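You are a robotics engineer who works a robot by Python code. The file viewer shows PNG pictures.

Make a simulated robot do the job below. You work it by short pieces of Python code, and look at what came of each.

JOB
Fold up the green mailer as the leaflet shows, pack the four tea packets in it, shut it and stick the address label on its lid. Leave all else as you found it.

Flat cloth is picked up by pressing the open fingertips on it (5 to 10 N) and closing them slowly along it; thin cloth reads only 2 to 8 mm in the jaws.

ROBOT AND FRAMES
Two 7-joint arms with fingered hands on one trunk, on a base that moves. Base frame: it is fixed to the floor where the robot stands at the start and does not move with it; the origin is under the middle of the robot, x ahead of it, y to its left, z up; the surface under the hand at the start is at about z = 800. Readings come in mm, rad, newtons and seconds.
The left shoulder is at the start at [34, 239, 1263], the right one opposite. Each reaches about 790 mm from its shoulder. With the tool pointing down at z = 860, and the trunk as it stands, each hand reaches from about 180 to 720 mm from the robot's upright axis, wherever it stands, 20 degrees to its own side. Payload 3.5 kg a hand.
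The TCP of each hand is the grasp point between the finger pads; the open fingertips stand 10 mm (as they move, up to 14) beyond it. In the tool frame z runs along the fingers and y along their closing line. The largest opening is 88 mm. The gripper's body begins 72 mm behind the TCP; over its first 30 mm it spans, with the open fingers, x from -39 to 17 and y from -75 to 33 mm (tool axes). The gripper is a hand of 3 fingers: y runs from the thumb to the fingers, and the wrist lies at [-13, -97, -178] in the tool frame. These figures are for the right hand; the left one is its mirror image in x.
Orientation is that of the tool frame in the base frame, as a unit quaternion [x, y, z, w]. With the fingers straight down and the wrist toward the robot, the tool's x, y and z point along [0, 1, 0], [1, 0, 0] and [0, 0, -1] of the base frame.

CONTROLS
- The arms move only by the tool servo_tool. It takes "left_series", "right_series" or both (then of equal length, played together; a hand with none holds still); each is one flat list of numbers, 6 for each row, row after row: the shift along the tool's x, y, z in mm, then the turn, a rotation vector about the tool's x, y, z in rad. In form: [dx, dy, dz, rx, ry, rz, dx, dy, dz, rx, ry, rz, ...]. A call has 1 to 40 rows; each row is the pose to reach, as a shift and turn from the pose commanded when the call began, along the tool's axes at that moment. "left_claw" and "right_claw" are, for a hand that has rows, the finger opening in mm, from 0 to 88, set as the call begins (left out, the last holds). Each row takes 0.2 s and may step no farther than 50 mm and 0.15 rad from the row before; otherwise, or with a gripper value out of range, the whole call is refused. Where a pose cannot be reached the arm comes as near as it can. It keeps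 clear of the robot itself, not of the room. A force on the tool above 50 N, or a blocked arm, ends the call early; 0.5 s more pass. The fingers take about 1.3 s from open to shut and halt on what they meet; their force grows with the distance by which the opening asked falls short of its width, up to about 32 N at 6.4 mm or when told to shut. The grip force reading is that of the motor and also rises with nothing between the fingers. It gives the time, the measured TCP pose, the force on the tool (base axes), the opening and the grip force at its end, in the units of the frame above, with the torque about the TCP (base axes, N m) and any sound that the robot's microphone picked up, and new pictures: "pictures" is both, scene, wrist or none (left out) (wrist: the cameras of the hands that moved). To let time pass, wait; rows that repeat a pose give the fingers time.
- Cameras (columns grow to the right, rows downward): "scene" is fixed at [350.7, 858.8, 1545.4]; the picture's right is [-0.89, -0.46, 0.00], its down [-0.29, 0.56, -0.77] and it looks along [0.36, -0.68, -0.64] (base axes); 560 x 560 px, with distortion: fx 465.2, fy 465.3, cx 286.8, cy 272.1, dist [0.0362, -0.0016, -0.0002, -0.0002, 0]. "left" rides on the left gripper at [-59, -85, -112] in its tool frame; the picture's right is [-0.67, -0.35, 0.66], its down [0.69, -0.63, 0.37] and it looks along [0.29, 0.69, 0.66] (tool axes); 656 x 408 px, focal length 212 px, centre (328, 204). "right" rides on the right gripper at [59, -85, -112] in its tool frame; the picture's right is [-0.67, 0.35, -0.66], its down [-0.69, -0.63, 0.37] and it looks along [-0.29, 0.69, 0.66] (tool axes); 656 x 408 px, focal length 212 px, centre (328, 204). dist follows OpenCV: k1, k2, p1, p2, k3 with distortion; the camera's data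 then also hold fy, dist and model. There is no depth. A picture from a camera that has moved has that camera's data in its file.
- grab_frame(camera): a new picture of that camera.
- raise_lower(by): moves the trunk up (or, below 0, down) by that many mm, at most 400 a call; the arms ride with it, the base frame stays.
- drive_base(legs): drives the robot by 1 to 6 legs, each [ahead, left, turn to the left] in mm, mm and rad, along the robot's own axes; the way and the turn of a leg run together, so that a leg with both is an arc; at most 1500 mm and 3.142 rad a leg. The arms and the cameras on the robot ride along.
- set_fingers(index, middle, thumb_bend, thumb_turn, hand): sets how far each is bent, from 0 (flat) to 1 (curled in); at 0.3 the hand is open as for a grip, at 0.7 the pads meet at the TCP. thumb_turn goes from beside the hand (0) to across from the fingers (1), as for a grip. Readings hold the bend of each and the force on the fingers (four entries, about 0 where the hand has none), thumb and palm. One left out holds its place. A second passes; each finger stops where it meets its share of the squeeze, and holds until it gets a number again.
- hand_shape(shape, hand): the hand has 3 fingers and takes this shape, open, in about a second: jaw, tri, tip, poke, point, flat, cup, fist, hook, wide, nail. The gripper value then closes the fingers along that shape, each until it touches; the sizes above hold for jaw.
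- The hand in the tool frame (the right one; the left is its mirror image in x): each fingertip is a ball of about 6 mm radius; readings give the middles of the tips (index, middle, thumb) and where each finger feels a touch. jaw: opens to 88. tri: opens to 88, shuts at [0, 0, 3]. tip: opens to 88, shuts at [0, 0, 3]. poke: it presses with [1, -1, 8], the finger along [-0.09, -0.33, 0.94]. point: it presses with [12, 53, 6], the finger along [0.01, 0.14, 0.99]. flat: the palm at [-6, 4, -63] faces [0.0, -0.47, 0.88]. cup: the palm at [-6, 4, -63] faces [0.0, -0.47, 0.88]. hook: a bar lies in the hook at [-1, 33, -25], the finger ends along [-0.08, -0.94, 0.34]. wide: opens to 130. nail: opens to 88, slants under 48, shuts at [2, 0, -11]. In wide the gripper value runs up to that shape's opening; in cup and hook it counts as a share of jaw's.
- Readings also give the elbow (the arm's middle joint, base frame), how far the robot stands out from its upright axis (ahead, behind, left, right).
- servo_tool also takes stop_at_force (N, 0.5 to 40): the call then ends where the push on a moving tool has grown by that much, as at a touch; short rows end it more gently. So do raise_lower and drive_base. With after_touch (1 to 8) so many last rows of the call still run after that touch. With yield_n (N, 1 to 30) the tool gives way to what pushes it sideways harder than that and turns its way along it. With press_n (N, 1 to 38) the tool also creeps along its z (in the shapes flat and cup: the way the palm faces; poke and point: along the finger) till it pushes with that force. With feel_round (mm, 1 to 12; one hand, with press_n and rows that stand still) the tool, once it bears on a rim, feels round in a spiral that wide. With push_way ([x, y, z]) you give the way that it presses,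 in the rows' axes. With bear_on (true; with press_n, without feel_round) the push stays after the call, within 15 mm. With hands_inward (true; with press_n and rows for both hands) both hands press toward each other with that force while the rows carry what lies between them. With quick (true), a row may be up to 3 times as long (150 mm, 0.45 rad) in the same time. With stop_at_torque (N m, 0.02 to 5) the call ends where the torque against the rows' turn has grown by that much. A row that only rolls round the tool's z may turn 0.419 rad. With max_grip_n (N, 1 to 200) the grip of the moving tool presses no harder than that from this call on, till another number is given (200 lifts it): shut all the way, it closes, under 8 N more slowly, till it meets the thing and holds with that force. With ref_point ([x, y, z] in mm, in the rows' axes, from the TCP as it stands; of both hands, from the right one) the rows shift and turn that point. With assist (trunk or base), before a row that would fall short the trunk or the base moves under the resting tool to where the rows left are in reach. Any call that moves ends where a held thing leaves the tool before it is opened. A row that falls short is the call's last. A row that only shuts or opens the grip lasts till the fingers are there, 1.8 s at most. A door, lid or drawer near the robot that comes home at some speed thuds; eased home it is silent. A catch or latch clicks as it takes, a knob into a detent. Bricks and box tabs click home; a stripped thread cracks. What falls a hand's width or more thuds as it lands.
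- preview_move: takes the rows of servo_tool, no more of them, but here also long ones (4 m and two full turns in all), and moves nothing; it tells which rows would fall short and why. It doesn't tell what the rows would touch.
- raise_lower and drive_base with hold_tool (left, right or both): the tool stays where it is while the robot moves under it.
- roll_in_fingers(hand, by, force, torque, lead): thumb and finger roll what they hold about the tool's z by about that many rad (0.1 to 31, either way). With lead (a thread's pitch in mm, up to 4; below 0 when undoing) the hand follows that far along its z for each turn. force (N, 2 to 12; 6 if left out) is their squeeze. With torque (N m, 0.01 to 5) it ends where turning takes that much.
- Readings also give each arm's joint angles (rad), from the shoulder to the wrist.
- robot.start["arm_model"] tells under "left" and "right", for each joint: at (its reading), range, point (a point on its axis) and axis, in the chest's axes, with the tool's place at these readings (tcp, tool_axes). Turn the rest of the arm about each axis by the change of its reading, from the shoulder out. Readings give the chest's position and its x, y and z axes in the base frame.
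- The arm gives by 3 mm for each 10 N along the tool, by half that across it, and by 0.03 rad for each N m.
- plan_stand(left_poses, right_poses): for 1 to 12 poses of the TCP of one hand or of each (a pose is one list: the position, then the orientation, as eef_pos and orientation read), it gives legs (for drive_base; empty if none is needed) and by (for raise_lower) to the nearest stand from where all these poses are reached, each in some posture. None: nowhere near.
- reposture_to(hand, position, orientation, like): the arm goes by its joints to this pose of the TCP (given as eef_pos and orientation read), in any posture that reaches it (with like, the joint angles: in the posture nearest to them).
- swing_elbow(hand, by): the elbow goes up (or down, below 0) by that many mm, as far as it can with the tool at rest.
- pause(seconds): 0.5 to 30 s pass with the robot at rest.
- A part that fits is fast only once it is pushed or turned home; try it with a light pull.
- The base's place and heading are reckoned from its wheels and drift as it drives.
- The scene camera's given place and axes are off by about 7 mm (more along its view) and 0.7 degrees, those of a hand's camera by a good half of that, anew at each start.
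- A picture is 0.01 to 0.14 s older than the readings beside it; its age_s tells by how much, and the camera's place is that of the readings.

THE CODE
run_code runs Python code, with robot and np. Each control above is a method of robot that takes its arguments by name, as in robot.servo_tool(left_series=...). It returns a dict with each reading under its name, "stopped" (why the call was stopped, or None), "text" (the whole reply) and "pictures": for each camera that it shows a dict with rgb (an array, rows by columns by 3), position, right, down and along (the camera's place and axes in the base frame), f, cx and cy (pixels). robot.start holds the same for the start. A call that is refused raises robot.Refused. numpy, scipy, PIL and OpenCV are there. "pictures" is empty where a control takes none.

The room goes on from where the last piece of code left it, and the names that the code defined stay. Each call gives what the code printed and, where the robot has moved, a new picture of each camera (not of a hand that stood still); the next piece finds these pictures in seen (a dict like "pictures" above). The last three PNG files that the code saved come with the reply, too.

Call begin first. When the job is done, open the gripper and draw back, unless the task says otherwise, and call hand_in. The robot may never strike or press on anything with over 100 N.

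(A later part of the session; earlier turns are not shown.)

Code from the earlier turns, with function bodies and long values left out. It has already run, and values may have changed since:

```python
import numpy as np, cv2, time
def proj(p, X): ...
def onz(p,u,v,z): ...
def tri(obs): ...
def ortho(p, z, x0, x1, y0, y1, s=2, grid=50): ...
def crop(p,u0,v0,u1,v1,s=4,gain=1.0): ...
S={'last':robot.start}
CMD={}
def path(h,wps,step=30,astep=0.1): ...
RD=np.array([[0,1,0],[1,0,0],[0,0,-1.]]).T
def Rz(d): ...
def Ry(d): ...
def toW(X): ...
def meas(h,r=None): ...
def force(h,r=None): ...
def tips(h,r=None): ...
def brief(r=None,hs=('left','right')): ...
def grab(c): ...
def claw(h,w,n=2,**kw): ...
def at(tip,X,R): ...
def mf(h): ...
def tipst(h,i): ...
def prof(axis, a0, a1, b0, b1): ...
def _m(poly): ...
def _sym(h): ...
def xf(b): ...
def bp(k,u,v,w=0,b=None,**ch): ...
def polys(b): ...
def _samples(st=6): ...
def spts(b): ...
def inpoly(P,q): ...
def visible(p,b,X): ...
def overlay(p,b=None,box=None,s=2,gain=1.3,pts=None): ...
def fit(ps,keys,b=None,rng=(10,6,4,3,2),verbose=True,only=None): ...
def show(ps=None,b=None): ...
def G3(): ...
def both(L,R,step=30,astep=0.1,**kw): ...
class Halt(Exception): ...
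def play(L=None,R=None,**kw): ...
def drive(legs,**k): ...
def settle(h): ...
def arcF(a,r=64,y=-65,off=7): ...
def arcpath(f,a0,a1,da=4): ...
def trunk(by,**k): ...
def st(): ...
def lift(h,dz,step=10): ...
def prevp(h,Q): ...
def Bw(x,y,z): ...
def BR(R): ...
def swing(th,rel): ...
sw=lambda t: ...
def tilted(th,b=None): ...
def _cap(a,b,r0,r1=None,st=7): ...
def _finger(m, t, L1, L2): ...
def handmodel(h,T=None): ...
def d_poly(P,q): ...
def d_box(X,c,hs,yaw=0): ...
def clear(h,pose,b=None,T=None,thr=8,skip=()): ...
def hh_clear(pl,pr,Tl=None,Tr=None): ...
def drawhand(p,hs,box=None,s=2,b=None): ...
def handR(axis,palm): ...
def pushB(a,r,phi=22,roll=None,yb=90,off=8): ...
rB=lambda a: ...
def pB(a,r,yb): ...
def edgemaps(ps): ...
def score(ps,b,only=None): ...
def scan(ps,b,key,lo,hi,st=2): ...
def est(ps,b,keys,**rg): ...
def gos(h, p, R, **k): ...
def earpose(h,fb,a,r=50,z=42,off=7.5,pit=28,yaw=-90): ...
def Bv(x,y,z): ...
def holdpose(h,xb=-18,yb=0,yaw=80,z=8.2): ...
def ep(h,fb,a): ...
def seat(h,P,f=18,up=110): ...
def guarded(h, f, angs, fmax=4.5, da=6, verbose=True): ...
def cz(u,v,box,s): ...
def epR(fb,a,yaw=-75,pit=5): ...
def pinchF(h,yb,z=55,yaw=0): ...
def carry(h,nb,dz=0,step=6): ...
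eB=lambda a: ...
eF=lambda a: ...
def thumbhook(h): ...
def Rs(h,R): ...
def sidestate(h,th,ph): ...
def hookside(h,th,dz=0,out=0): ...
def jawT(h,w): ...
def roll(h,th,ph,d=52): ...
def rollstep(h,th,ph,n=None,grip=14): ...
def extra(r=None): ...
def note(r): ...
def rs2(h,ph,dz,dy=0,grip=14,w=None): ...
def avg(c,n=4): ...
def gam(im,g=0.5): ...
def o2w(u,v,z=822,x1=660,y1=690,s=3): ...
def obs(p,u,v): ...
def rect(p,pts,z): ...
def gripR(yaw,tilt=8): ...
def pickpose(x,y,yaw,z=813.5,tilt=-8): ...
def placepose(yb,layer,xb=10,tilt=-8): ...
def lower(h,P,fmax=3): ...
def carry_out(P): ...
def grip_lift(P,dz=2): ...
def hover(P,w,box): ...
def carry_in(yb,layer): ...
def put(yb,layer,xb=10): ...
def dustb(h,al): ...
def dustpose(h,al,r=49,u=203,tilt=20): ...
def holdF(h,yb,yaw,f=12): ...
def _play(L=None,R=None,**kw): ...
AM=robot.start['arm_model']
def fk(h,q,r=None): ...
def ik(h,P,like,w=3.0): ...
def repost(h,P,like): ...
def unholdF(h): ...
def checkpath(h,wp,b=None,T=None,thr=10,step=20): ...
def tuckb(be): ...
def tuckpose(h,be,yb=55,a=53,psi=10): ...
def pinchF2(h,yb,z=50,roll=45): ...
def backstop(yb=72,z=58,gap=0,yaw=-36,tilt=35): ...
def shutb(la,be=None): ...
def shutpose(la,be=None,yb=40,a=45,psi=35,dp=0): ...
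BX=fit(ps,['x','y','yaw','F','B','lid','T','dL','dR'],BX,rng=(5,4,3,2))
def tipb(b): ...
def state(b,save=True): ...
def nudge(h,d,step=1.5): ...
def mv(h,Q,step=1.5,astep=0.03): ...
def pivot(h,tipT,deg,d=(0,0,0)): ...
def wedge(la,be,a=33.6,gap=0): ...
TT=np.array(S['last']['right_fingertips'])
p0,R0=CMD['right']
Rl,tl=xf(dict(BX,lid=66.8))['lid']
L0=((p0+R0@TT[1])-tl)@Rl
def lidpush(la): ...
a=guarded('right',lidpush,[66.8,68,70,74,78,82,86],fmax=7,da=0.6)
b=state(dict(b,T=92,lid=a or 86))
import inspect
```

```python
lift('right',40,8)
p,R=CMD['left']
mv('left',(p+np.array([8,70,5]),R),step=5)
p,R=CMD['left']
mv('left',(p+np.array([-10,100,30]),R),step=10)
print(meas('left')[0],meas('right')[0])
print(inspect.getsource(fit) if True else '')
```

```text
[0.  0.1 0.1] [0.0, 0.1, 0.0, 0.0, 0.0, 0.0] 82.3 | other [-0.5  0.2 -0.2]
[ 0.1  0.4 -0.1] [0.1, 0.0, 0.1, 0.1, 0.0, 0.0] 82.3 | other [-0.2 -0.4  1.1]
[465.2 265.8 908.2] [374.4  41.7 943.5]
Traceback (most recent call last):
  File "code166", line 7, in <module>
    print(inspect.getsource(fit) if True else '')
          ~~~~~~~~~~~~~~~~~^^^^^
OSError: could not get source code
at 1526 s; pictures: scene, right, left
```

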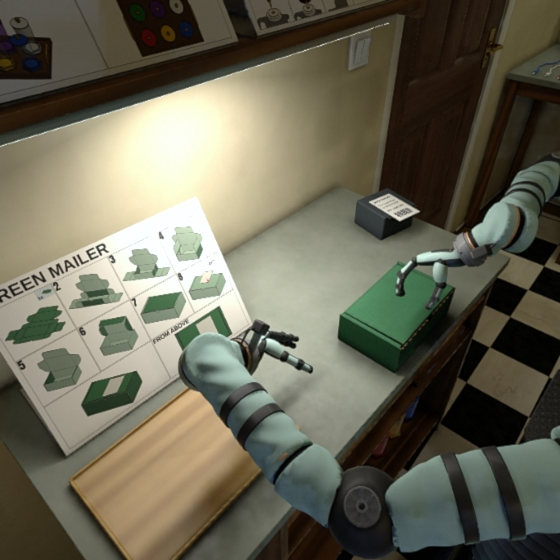

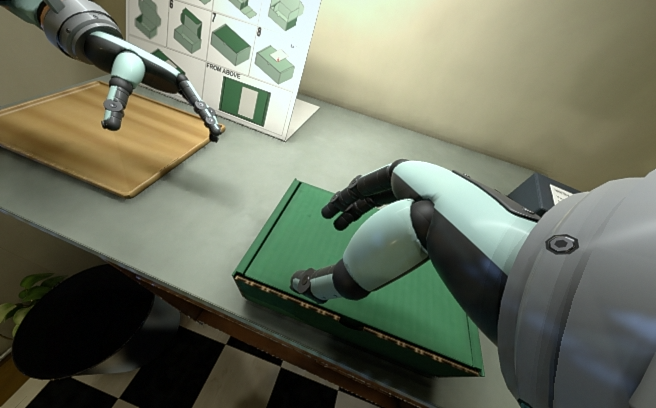

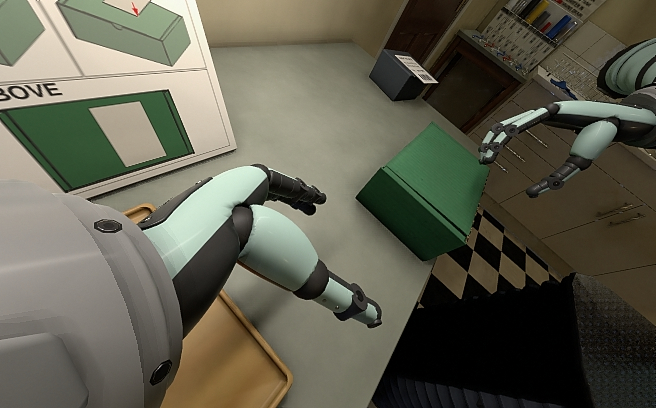

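```python
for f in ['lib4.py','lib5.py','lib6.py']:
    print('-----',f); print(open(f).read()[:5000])
pl=grab('left'); pr=grab('right'); ps_=grab('scene')
crop(pl,340,105,510,275,5,1.4).save('a.png')
crop(pr,220,170,500,390,4,1.4).save('b.png')
crop(ps_,325,245,475,385,6,1.3).save('c.png')
```

```text
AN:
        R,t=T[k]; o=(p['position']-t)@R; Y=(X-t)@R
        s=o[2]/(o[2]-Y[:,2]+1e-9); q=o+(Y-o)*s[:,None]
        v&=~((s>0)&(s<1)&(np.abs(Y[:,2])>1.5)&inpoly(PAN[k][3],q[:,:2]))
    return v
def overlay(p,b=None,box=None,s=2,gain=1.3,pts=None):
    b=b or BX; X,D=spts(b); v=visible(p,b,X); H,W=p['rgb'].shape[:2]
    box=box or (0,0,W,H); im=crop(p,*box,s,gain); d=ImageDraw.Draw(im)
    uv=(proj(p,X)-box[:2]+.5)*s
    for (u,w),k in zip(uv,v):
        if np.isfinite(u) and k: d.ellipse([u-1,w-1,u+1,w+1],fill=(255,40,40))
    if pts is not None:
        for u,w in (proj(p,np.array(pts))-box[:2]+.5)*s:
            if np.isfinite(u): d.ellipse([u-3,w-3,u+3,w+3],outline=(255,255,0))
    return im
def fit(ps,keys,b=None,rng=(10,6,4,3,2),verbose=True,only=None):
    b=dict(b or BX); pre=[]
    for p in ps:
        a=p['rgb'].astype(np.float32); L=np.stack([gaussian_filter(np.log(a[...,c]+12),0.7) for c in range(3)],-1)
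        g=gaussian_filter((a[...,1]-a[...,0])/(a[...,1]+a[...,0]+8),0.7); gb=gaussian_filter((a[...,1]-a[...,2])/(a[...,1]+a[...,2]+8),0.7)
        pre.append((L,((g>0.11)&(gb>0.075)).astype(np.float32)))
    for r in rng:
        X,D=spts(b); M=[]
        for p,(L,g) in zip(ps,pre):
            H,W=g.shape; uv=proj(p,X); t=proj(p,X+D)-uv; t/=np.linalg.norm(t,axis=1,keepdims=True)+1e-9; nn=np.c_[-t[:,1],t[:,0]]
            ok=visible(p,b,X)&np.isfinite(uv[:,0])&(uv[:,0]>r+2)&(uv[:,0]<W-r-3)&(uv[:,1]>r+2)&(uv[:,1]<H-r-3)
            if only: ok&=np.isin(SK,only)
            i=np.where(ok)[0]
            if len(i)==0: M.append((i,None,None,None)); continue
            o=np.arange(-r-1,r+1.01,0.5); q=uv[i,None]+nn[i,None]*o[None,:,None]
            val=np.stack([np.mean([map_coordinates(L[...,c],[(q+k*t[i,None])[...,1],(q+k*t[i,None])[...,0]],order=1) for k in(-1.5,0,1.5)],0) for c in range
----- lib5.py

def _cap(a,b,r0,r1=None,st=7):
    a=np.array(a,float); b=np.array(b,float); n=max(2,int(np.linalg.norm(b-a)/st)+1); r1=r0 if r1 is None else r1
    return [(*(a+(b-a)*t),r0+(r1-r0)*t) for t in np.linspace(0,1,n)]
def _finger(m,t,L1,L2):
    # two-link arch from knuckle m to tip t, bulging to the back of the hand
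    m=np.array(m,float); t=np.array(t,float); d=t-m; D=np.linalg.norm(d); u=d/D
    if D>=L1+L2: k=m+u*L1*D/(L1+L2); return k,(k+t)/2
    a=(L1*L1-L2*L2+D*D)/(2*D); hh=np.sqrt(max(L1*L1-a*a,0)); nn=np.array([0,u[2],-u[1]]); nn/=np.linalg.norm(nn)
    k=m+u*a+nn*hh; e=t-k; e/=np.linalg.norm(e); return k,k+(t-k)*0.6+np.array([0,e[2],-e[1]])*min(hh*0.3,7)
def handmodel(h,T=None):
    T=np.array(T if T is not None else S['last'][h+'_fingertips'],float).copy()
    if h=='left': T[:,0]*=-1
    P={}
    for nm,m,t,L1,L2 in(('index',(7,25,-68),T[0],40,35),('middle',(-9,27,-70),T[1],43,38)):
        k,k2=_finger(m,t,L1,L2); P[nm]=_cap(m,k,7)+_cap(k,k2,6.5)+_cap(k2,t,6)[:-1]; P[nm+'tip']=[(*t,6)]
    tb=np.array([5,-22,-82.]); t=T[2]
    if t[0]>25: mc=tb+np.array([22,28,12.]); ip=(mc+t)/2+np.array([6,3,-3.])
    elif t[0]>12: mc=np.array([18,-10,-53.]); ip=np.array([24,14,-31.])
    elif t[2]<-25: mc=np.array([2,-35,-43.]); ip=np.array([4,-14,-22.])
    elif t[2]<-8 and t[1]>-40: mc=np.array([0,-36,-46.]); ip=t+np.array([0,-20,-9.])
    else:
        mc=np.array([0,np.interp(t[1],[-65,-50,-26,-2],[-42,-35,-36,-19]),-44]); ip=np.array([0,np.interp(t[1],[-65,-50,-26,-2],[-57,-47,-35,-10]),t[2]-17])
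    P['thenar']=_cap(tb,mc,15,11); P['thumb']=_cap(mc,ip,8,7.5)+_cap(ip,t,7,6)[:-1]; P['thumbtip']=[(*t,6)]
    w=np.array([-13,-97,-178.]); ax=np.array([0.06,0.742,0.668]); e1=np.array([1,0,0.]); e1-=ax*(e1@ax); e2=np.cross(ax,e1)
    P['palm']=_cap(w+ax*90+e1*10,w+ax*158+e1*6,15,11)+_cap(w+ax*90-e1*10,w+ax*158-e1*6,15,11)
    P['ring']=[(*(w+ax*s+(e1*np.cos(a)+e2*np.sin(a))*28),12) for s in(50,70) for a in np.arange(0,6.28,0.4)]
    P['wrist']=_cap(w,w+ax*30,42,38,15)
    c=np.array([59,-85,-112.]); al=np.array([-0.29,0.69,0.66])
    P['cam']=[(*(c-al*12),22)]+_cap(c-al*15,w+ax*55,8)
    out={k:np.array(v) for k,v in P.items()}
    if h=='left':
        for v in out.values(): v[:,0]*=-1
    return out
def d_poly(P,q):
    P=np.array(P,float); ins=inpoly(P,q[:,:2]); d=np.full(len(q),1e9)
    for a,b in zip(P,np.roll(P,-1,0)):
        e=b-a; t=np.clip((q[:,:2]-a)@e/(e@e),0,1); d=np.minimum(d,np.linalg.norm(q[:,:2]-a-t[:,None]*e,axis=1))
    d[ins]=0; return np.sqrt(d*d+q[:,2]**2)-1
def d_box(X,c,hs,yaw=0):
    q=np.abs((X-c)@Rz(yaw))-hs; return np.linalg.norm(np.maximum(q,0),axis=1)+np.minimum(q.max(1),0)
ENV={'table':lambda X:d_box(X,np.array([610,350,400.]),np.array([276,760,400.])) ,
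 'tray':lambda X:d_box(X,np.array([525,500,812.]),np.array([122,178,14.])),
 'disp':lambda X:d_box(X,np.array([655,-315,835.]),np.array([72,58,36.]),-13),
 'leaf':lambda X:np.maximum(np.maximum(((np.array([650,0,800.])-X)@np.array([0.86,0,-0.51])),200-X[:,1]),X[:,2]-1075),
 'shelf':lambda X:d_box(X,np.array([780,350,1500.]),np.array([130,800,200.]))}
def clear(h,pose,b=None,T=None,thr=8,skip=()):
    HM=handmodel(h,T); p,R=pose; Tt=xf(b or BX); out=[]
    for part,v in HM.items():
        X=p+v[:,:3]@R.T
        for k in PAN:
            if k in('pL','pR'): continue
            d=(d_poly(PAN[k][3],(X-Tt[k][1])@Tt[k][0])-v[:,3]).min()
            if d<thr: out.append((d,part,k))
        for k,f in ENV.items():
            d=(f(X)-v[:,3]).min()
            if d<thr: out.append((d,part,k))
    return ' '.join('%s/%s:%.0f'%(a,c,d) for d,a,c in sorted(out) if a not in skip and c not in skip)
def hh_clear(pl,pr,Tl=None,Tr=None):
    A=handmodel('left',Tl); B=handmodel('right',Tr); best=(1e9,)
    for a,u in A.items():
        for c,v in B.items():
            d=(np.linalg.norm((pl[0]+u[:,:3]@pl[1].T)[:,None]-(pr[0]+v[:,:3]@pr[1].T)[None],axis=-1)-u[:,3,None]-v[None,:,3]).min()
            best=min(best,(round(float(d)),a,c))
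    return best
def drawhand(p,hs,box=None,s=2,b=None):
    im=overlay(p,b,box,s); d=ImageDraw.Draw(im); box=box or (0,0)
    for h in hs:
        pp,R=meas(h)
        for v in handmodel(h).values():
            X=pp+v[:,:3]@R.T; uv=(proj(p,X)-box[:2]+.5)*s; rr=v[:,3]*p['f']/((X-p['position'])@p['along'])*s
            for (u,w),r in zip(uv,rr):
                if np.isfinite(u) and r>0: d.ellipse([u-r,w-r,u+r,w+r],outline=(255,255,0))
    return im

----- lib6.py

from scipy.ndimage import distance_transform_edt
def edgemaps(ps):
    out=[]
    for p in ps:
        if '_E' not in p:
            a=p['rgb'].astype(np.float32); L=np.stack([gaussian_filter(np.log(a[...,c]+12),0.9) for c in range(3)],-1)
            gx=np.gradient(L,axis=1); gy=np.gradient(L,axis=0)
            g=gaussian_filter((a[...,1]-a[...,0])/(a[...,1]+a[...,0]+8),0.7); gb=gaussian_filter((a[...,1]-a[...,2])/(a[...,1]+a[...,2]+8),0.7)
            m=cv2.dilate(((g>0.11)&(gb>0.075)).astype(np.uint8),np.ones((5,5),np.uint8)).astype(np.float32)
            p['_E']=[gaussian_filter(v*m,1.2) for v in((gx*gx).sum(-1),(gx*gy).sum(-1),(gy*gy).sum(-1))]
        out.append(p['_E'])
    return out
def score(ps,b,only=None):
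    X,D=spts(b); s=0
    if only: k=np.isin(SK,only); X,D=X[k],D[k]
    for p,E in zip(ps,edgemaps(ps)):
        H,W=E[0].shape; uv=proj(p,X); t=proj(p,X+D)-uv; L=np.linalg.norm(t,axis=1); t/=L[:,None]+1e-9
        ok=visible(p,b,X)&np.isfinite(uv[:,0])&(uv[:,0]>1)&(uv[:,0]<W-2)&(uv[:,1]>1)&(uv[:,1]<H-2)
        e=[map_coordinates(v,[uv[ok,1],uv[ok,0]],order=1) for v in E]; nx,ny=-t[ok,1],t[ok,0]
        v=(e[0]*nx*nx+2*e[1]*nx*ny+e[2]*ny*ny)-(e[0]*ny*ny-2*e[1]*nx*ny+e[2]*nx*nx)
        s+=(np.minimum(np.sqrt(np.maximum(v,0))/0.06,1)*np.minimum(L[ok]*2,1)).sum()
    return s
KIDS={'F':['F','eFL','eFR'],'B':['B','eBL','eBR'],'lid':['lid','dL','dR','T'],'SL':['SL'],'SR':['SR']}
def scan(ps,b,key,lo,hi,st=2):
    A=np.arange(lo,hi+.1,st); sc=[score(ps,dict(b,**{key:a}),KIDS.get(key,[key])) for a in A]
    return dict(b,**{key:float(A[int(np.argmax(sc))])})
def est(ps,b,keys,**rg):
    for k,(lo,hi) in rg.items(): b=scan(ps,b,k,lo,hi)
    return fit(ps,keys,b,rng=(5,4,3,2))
at 1526 s; pictures: a.png, b.png, c.png
```

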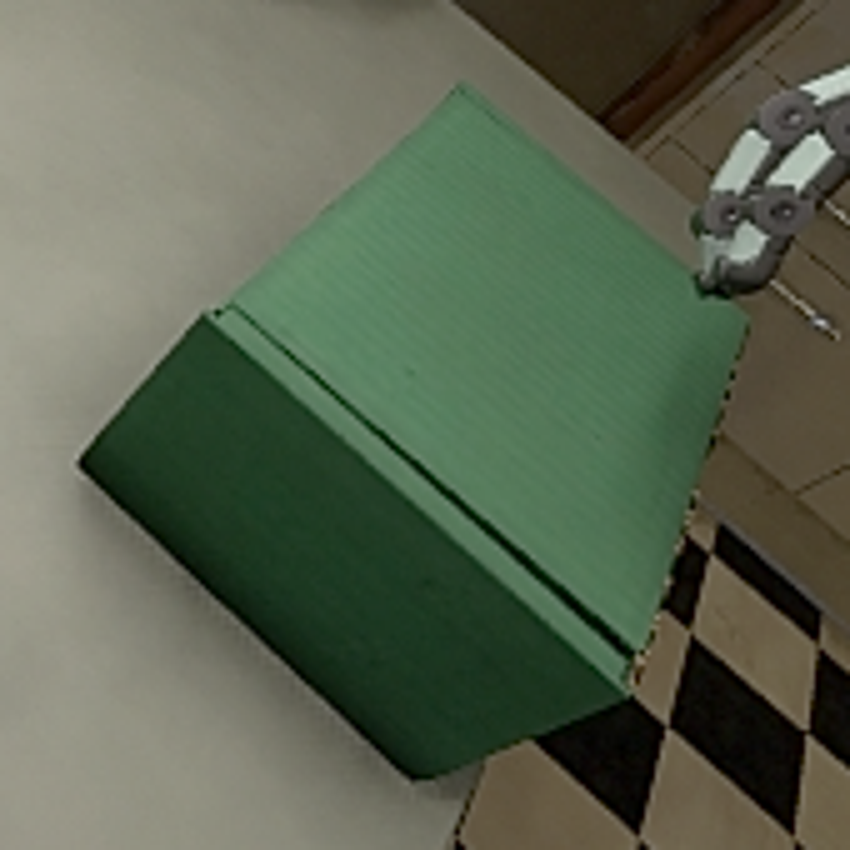

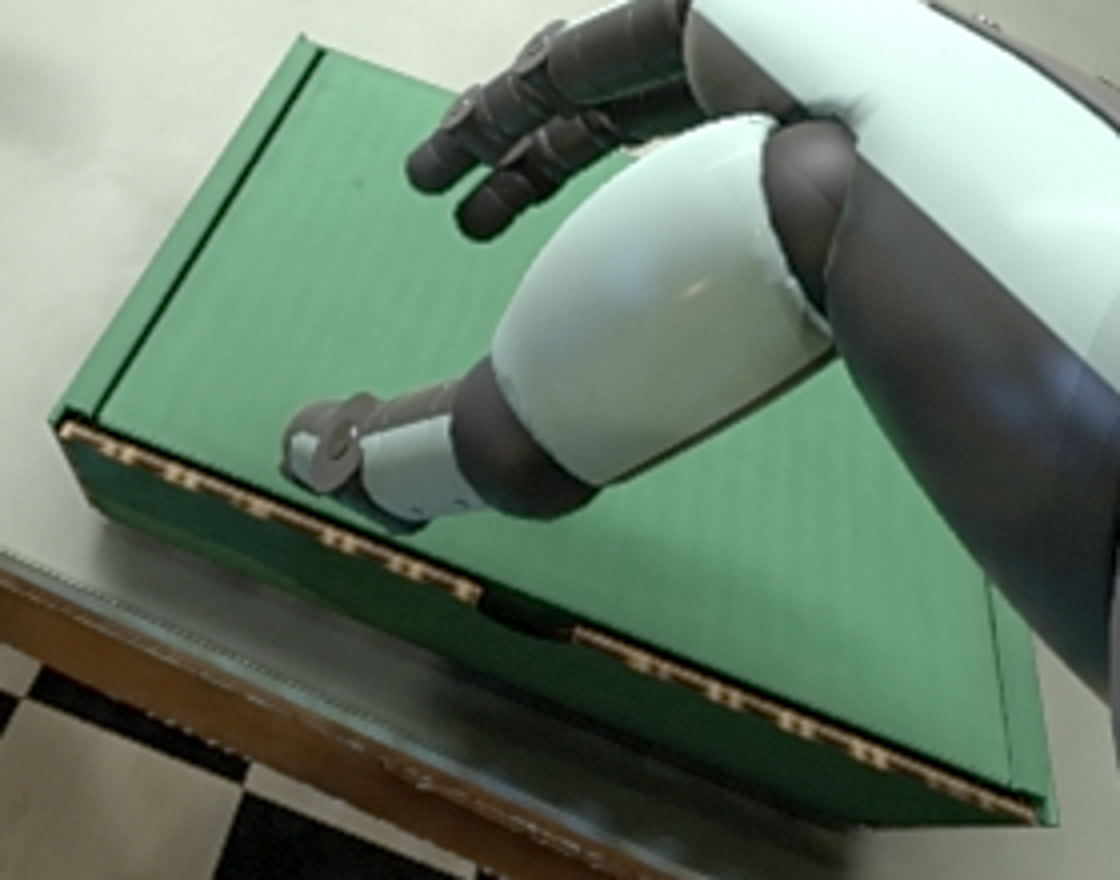

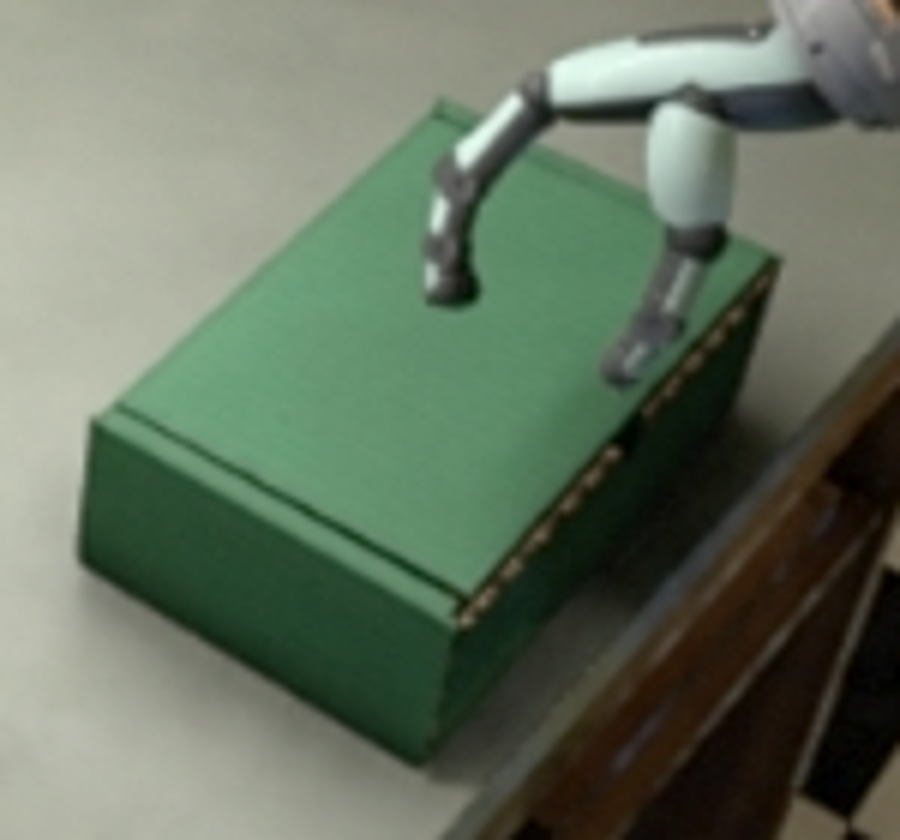

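```python
pl=avg('left',4)
crop(pl,0,0,250,210,4,1.3).save('a.png')
b=fit([pl,avg('right',3),avg('scene',3)],['x','y','yaw','lid'],dict(BX,x=422.3,y=0.2,yaw=1.3,lid=89,T=90,dL=90,dR=90,B=90))
print({k:round(float(v),1) for k,v in b.items()})
overlay(pl,b,(340,105,510,275),5).save('b.png')
```

```text
fit {'x': 421.8, 'y': -1.3, 'yaw': 1.3, 'lid': 87.8} n 1330 {'lid': 288} med 0.48
{'x': 421.8, 'y': -1.3, 'z': 801.5, 'yaw': 1.3, 'pitch': 0.0, 'roll': 0.0, 'F': 89.0, 'B': 90.0, 'eFL': 86.7, 'eFR': 86.1, 'eBL': 85.6, 'eBR': 83.7, 'SL': 90.0, 'SR': 90.0, 'pL': 0.0, 'pR': 0.0, 'IL': 180.0, 'IR': 180.0, 'lid': 87.8, 'dL': 90.0, 'dR': 90.0, 'T': 90.0}
at 1526 s; pictures: a.png, b.png
```

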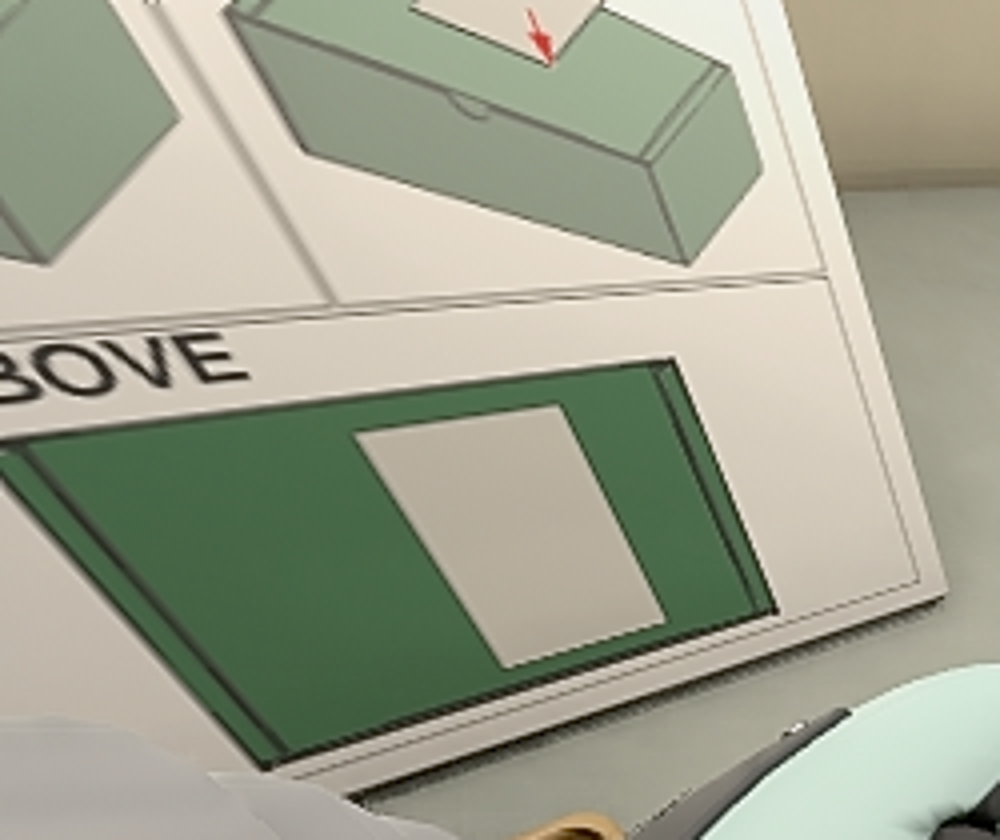

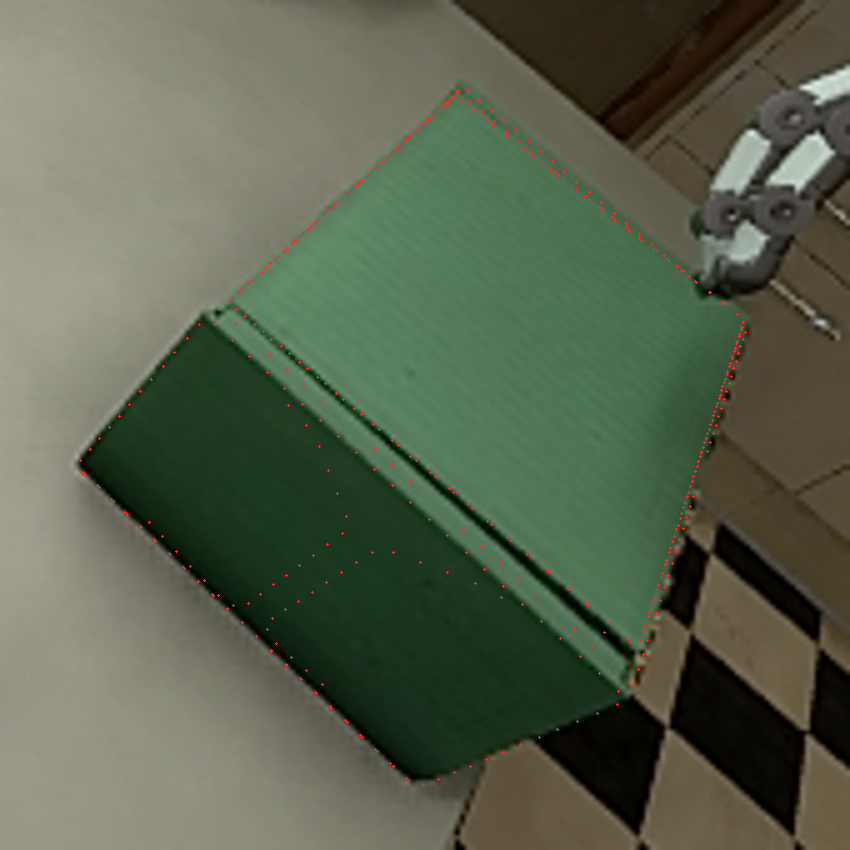

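```python
BX.update(b); 
# homography check of the top view (zoomed px): lid corners and label corners
src=np.float32([[22,443],[655,362],[760,613],[290,757]]); dst=np.float32([[-101.5,69.2],[101.5,69.2],[101.5,-69.2],[-101.5,-69.2]])
H=cv2.getPerspectiveTransform(src,dst)
L=cv2.perspectiveTransform(np.float32([[[355,435],[560,404],[667,622],[505,669]]]),H)[0]; print(L, L.mean(0))
for h in('left','right'):
    p,R=meas(h); print(h,p); print(np.round(R,2)*100); print(np.round(np.array(S['last'][h+'_joint_angles'] if h+'_joint_angles' in S['last'] else 0),2))
print([k for k in S['last'].keys()])
```

```text
[[-18.   56.2]
 [ 55.8  56.6]
 [ 55.9 -58.7]
 [-17.4 -58.4]] [19.1 -1. ]
left [465.2 265.8 908.2]
[[  3.  79. -62.]
 [ 57. -52. -64.]
 [-82. -33. -46.]]
0
right [374.4  41.7 943.5]
[[  7. 100.  -4.]
 [ 84.  -4.  55.]
 [ 54.  -8. -84.]]
0
['stopped', 'text', 't', 'left_eef_pos', 'left_orientation', 'left_wrist_force', 'left_mean force', 'left_wrist_torque', 'left_gripper_width', 'left_finger_force', 'left_shape', 'left_bend', 'left_finger forces', 'left_fingertips', 'left_joint angles', 'left_elbow', 'right_eef_pos', 'right_orientation', 'right_wrist_force', 'right_mean force', 'right_wrist_torque', 'right_gripper_width', 'right_finger_force', 'right_shape', 'right_bend', 'right_finger forces', 'right_fingertips', 'right_joint angles', 'right_elbow', 'trunk travel left (down, up)', 'robot x, y, heading', 'stands out', 'chest position', 'chest axes', 'pictures']
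at 1526 s; pictures: none, as the robot has not moved
```

```python
print(np.round(S['last']['right_joint angles'],2)*100, toW(S['last']['right_elbow']))
Rv=Rz(-12)@Ry(-15)@RD
wp=[(np.array([400,-60,1000.]),CMD['right'][1]),(np.array([490,-330,990.]),Rv),(np.array([510,-340,950.]),Rv)]
if checkpath('right',wp):
    play(R=path('right',wp,30,0.1))
    brief(hs=('right',)); print(np.round(S['last']['right_joint angles'],2)*100, toW(S['last']['right_elbow']))
    p1=avg('right',3)
```

```text
[ 152.   80. -114.  221.  128. -155.  249.] [ 293.9 -349.5 1073.7]
t 1530.2 stop=None
  right p=[ 509.7 -339.3  949.4] F=[ 0.2 -0.5  0.1] w=47.4 g=0.0 ff=[0.1 0.  0.  0.  0.  0.1]
[ 123.  152. -101.  201.  113. -126.  162.] [ 146.6 -505.  1121.8]
at 1530 s; pictures: scene, right
```

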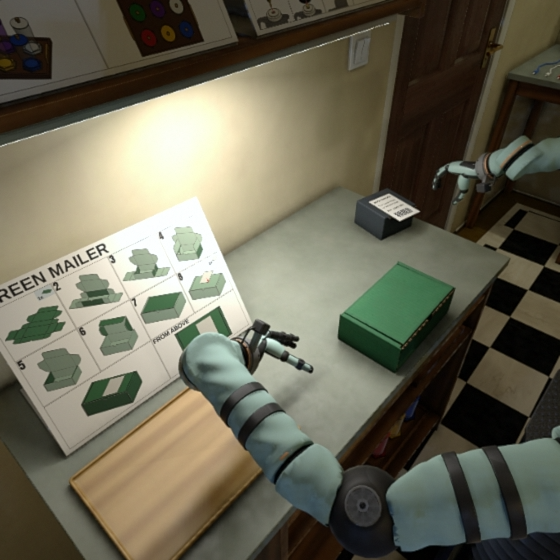

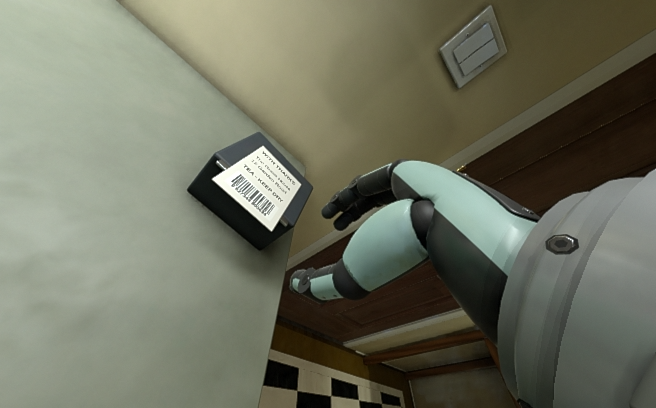

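```python
crop(p1,180,120,325,260,7,1.3).save('a.png')
ortho(p1,875,540,740,-400,-220,5,20).save('b.png')
lo,hi=np.array(AM['right']['range']).T; print(np.round(lo,2)*100,np.round(hi,2)*100)
rng=np.random.default_rng(0)
def sols(h,P,n=25):
    lo,hi=np.array(AM[h]['range']).T; out=[]
    for i in range(n):
        q,e=ik(h,P,lo+(hi-lo)*rng.random(7),w=0.3)
        if e<2:
            el=fk(h,q)[2][3]; out.append((el[2],np.round(q,2),el,np.min(np.minimum(q-lo,hi-q))))
    for o in sorted(out,key=lambda o:o[0]): print(o[1]*100,o[2],'margin %.2f'%o[3])
Pg=(np.array([580,-297,875.]),Rz(-12)@Ry(-60)@RD); sols('right',Pg)
```

```text
[-115.  -40. -257.    3. -286. -286. -300.] [297. 257. 257. 251. 286. 286. 300.]
[  47.    7.   20.  171.  254.   35. -273.] [ 103.9 -251.6  799.5] margin 0.28
[  45.   23.    5.  171.  227.   47. -236.] [ 103.4 -295.4  804.8] margin 0.59
[  59.  -23.   54.  171. -282.   32.  232.] [ 118.4 -166.5  813.9] margin 0.04
[ 60. -25.  56. 172.  54. -34. -73.] [ 120.1 -161.   816.1] margin 0.15
[  75.  -40.   84.  172. -250.   48.  170.] [ 138.2 -115.5  842.2] margin 0.00
[ 57.  77. -51. 171. -58. -99. 186.] [ 136.1 -420.3  882.3] margin 0.80
[  84.  103.  -99.  173.  -36. -131.  228.] [ 177.9 -455.   962.4] margin 0.72
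[  96.  108. -117.  173.  206.  140. -153.] [ 192.  -456.9  987.7] margin 0.78
[ 111.  112. -138.  173.  -20. -149.  254.] [ 208.4 -454.2 1015.8] margin 0.46
[ 174.  -40.  230.  172.  115. -126. -186.] [ 247.4  -53.9 1020.1] margin 0.00
[ 137.  112. -175.  173.   -3. -164.  278.] [ 235.7 -438.9 1060.3] margin 0.22
[ 181.   91. -243.  172.   35. -186. -300.] [ 285.8 -367.5 1132.6] margin 0.00
[ 188.   82. -257.  172.  238.  189.  -94.] [ 295.7 -341.9 1144.6] margin 0.00
at 1530 s; pictures: a.png, b.png
```

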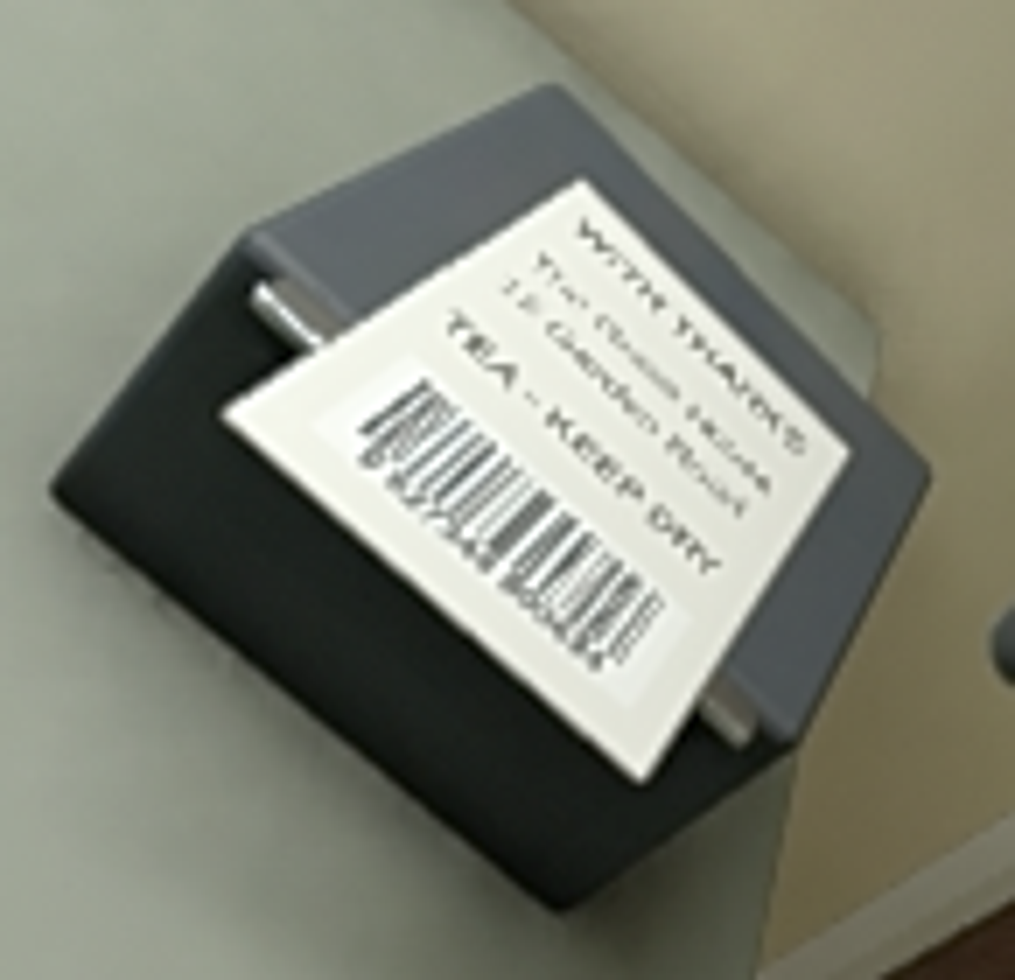

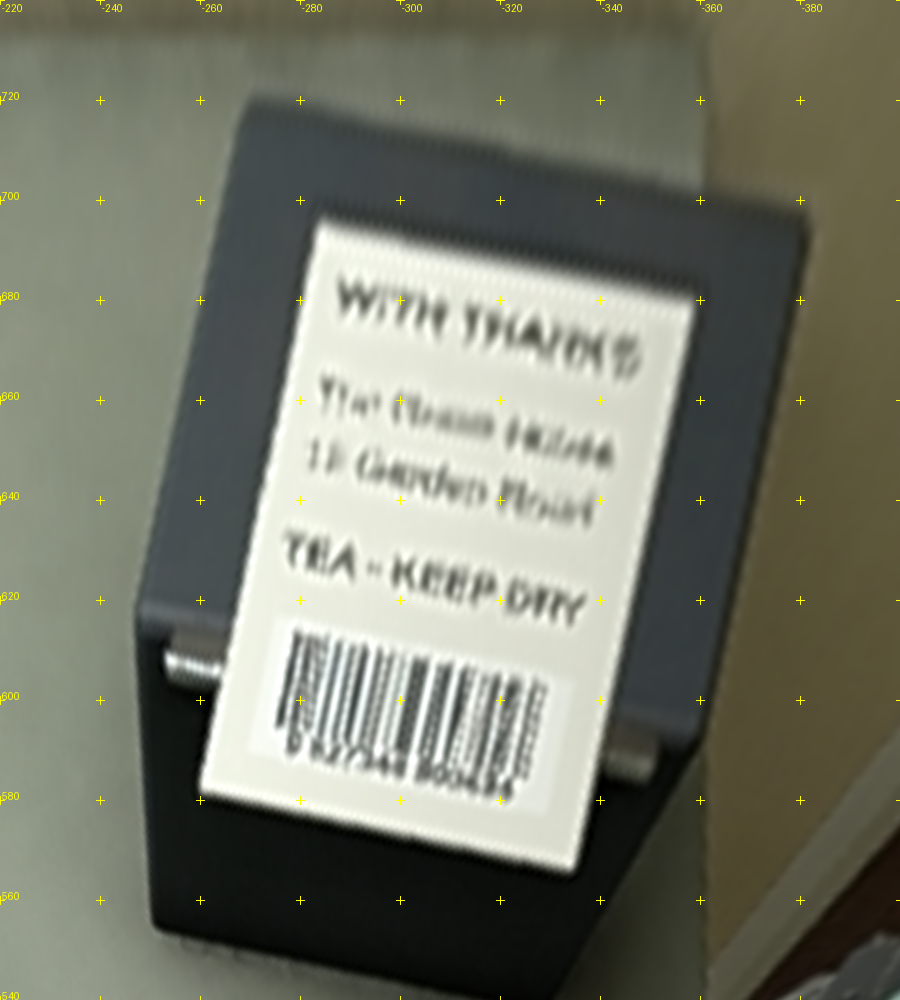

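```python
LY=-11.7
ex=Rz(LY)@np.array([1,0,0.]); ey=Rz(LY)@np.array([0,1,0.])
Lf=np.array([573.4,-297.5,875.])  # middle of near edge
Rg=Rz(LY)@Ry(-50)@RD
P=(Lf-ex*70+[0,0,45],Rg)
like=np.array([0.57,0.77,-0.51,1.71,0.2,-0.99,1.3])
q,e=ik('right',P,like,w=1); print(q*100,e,fk('right',q)[2][3], clear('right',P,BX,thr=25))
repost('right',P,q)
p2=avg('right',3)
```

```text
[  42.    74.6  -28.4  214.7   -6.6 -122.4  140.5] 0.003480286464101928 [  96.5 -426.   866.3] 
None [0.541, 1.018, -0.529, 2.162, -0.009, -1.372, 1.773] [ 118.6 -474.3  932.6] [ 503.4 -283.6  919.8]
at 1532 s; pictures: scene, right
```

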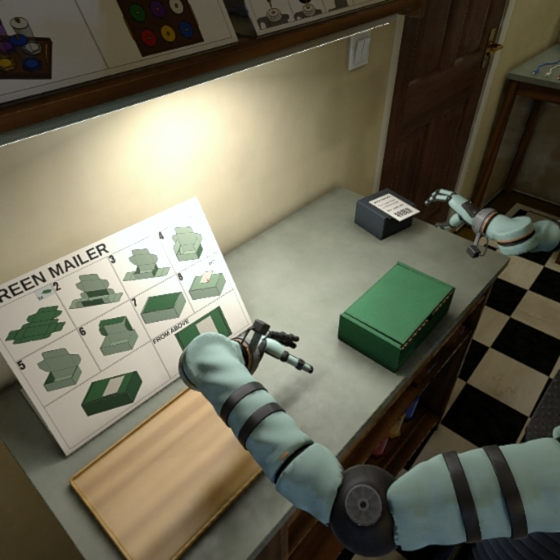

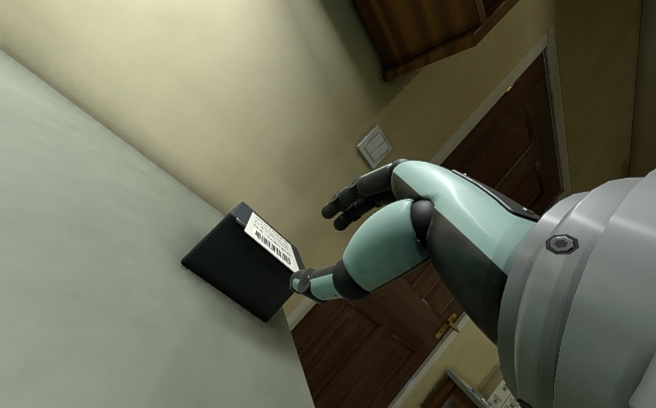

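```python
crop(p2,170,190,330,330,6,1.3).save('a.png')
Rg=Rz(LY)@Ry(-63)@RD
PIN=np.array([0,-0.3,3.])
P=at(PIN,Lf-ex*30+[0,0,3],Rg)
print(clear('right',P,BX,jawT('right',30),thr=30)); print(prevp('right',[P]))
q,e=ik('right',P,np.array(S['last']['right_joint angles']),w=1); print(fk('right',q)[2])
```

```text
indextip/disp:22 middletip/disp:22 index/disp:29 middle/disp:29 cam/table:29
every row is in reach
[[  -6.9 -173.1 1086.5]
 [   4.7 -239.5 1087.3]
 [  35.  -308.2 1036.8]
 [ 129.  -452.7  912.1]
 [ 207.5 -403.1  888.1]
 [ 340.7 -262.2  874.1]
 [ 393.8 -273.3  883.6]]
at 1532 s; pictures: scene, a.png
```

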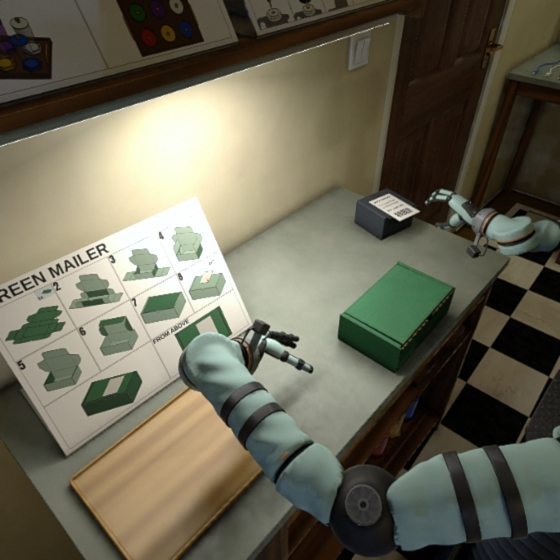

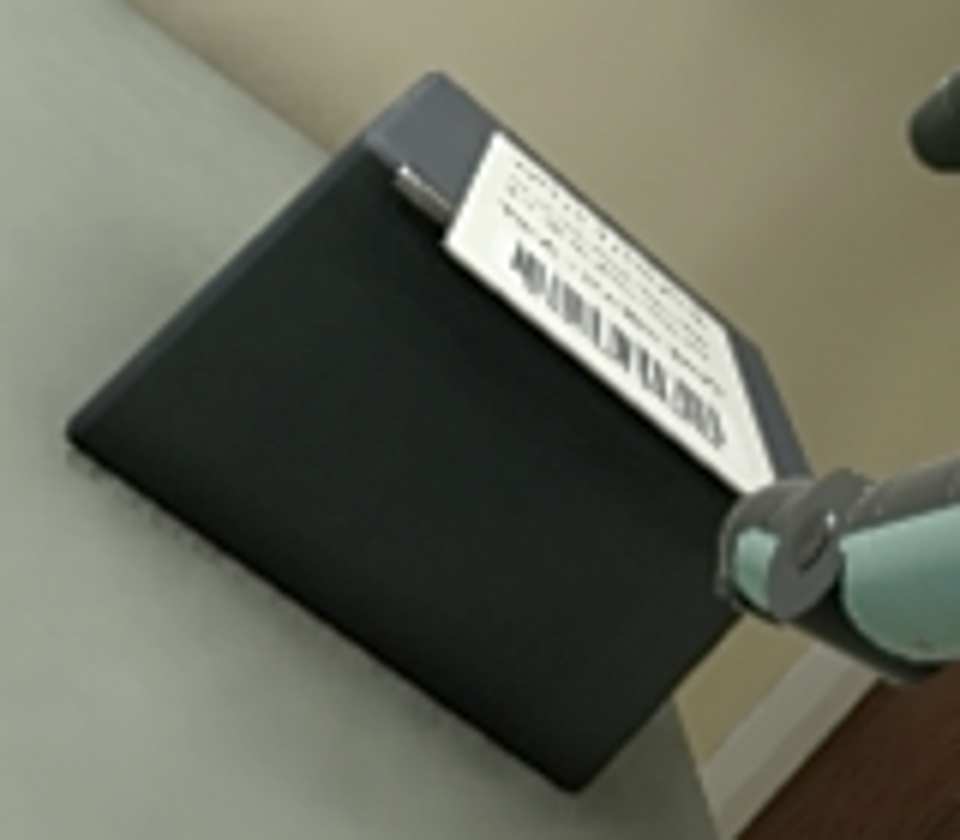

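```python
def z2(u,v,u0,v0,s): return (u0+u/s-0.5, v0+v/s-0.5)
A={'FL':z2(221,411,180,120,7),'FR':z2(642,785,180,120,7),'BL':z2(582,177,180,120,7),'BR':z2(853,452,180,120,7)}
Bq={'FL':z2(442,244,170,190,6),'BL':z2(497,130,170,190,6)}
for k in Bq: print(k,tri([(p1,*A[k]),(p2,*Bq[k])]))
claw('right',30,3,max_grip_n=10)
gos('right',P[0],P[1],step=10,astep=0.05,stop_at_force=5)
brief(hs=('right',)); print(tips('right'),toW(S['last']['right_elbow']))
p3=avg('right',3); crop(p3,200,130,420,350,5,1.3).save('a.png')
```

```text
FL (array([ 581.7, -259.7,  875.4]), [0.2832897338563829, 0.2832897338563032])
BL (array([ 692.5, -283.3,  876.9]), [0.29285799840634885, 0.2928579984065013])
t 1535.9 stop=None
  right p=[ 543.2 -290.7  879.2] F=[ 0.1  1.  -0.1] w=30.6 g=0.1 ff=[0. 0. 0. 0. 0. 0.]
[[ 556.  -288.   896.2]
 [ 553.4 -302.1  896.3]
 [ 534.9 -289.3  858.6]] [ 118.9 -446.4  900.1]
at 1536 s; pictures: scene, right, a.png
```

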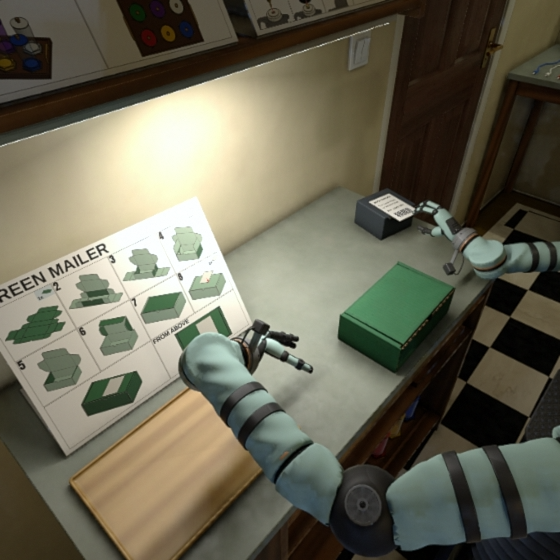

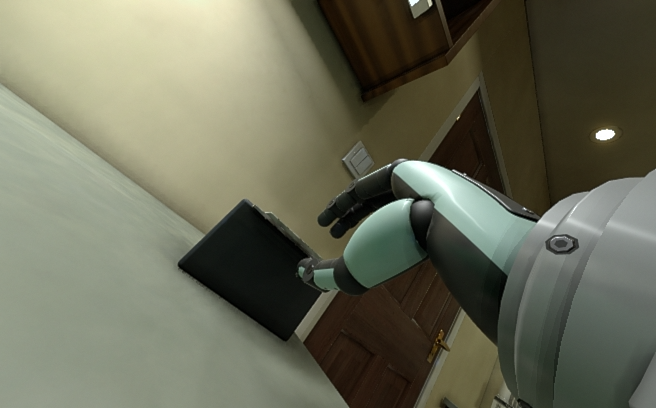

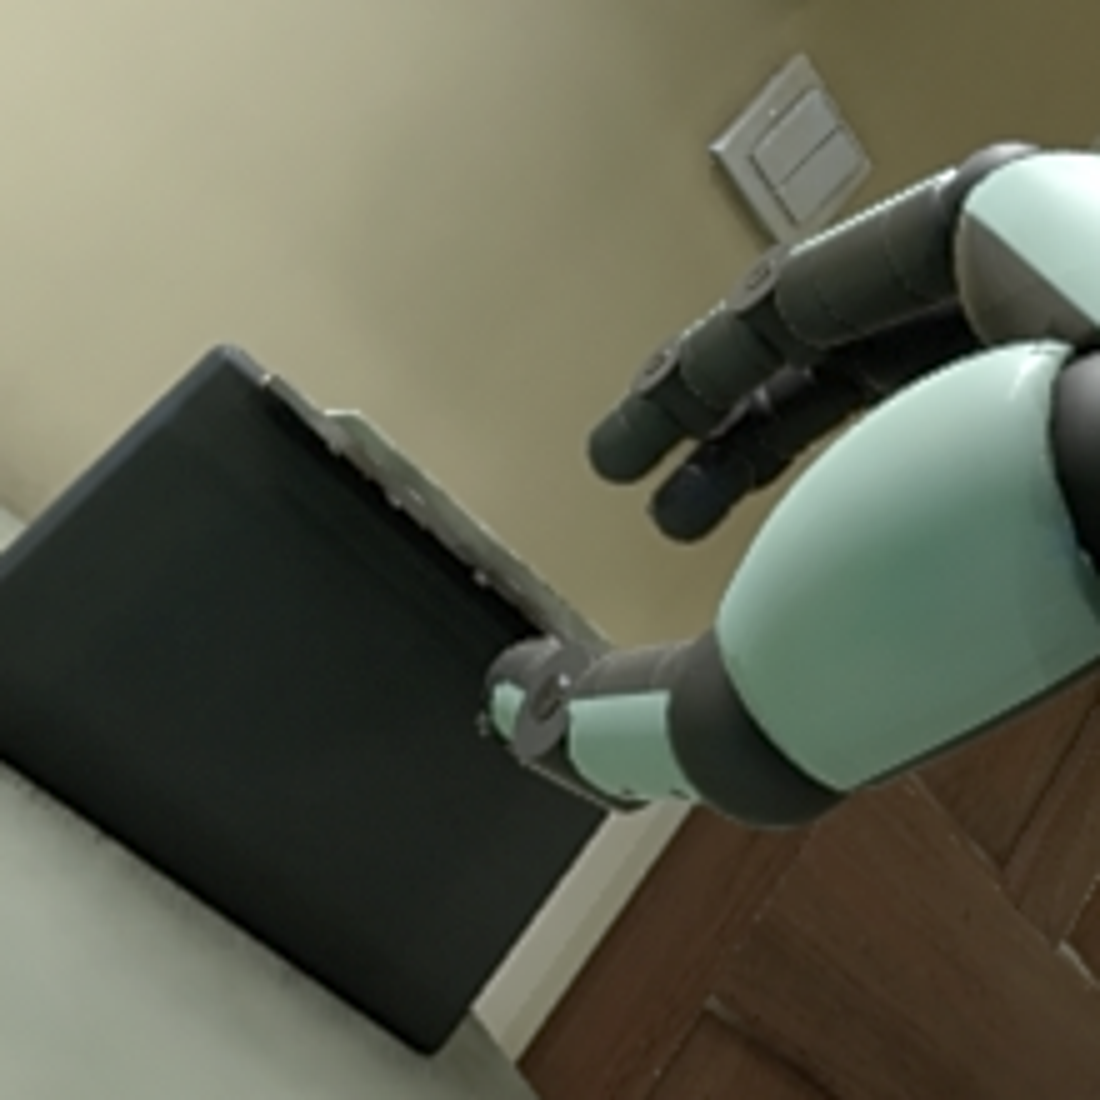

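```python
print(tri([(p1,*A['FL']),(p2,*Bq['FL']),(p3,*z2(358,413,200,130,5))]))
print((proj(p3,tips('right'))-[200,130]+.5)*5)
for k in A: print(k,onz(p1,*A[k],875.5))
P=at(PIN,Lf+ex*11+[0,0,0.4],Rg)
gos('right',P[0],P[1],step=4,astep=0.05,stop_at_force=3)
brief(hs=('right',)); print(tips('right'),toW(S['last']['right_elbow']))
p4=avg('right',3); crop(p4,220,130,420,330,5,1.5).save('a.png')
crop(avg('scene',3),345,175,475,275,7,1.2).save('b.png')
```

```text
(array([ 580.5, -259.6,  876.2]), [0.3879616467228389, 0.6300095120590569, 0.3931776989999809])
[[628.  462.4]
 [689.2 522.7]
 [542.1 721.6]]
FL [ 581.8 -259.4  875.5]
FR [ 565.  -334.5  875.5]
BL [ 695.3 -283.3  875.5]
BR [ 679.3 -359.2  875.5]
t 1538.5 stop=None
  right p=[ 582.7 -300.3  876. ] F=[0.5 0.8 1. ] w=30.6 g=0.1 ff=[0.  0.1 0.  0.  0.1 0.1]
[[ 595.6 -297.6  893. ]
 [ 592.9 -311.7  893.1]
 [ 574.4 -298.8  855.4]] [ 144.9 -439.1  907.1]
at 1539 s; pictures: scene, right, a.png, b.png
```

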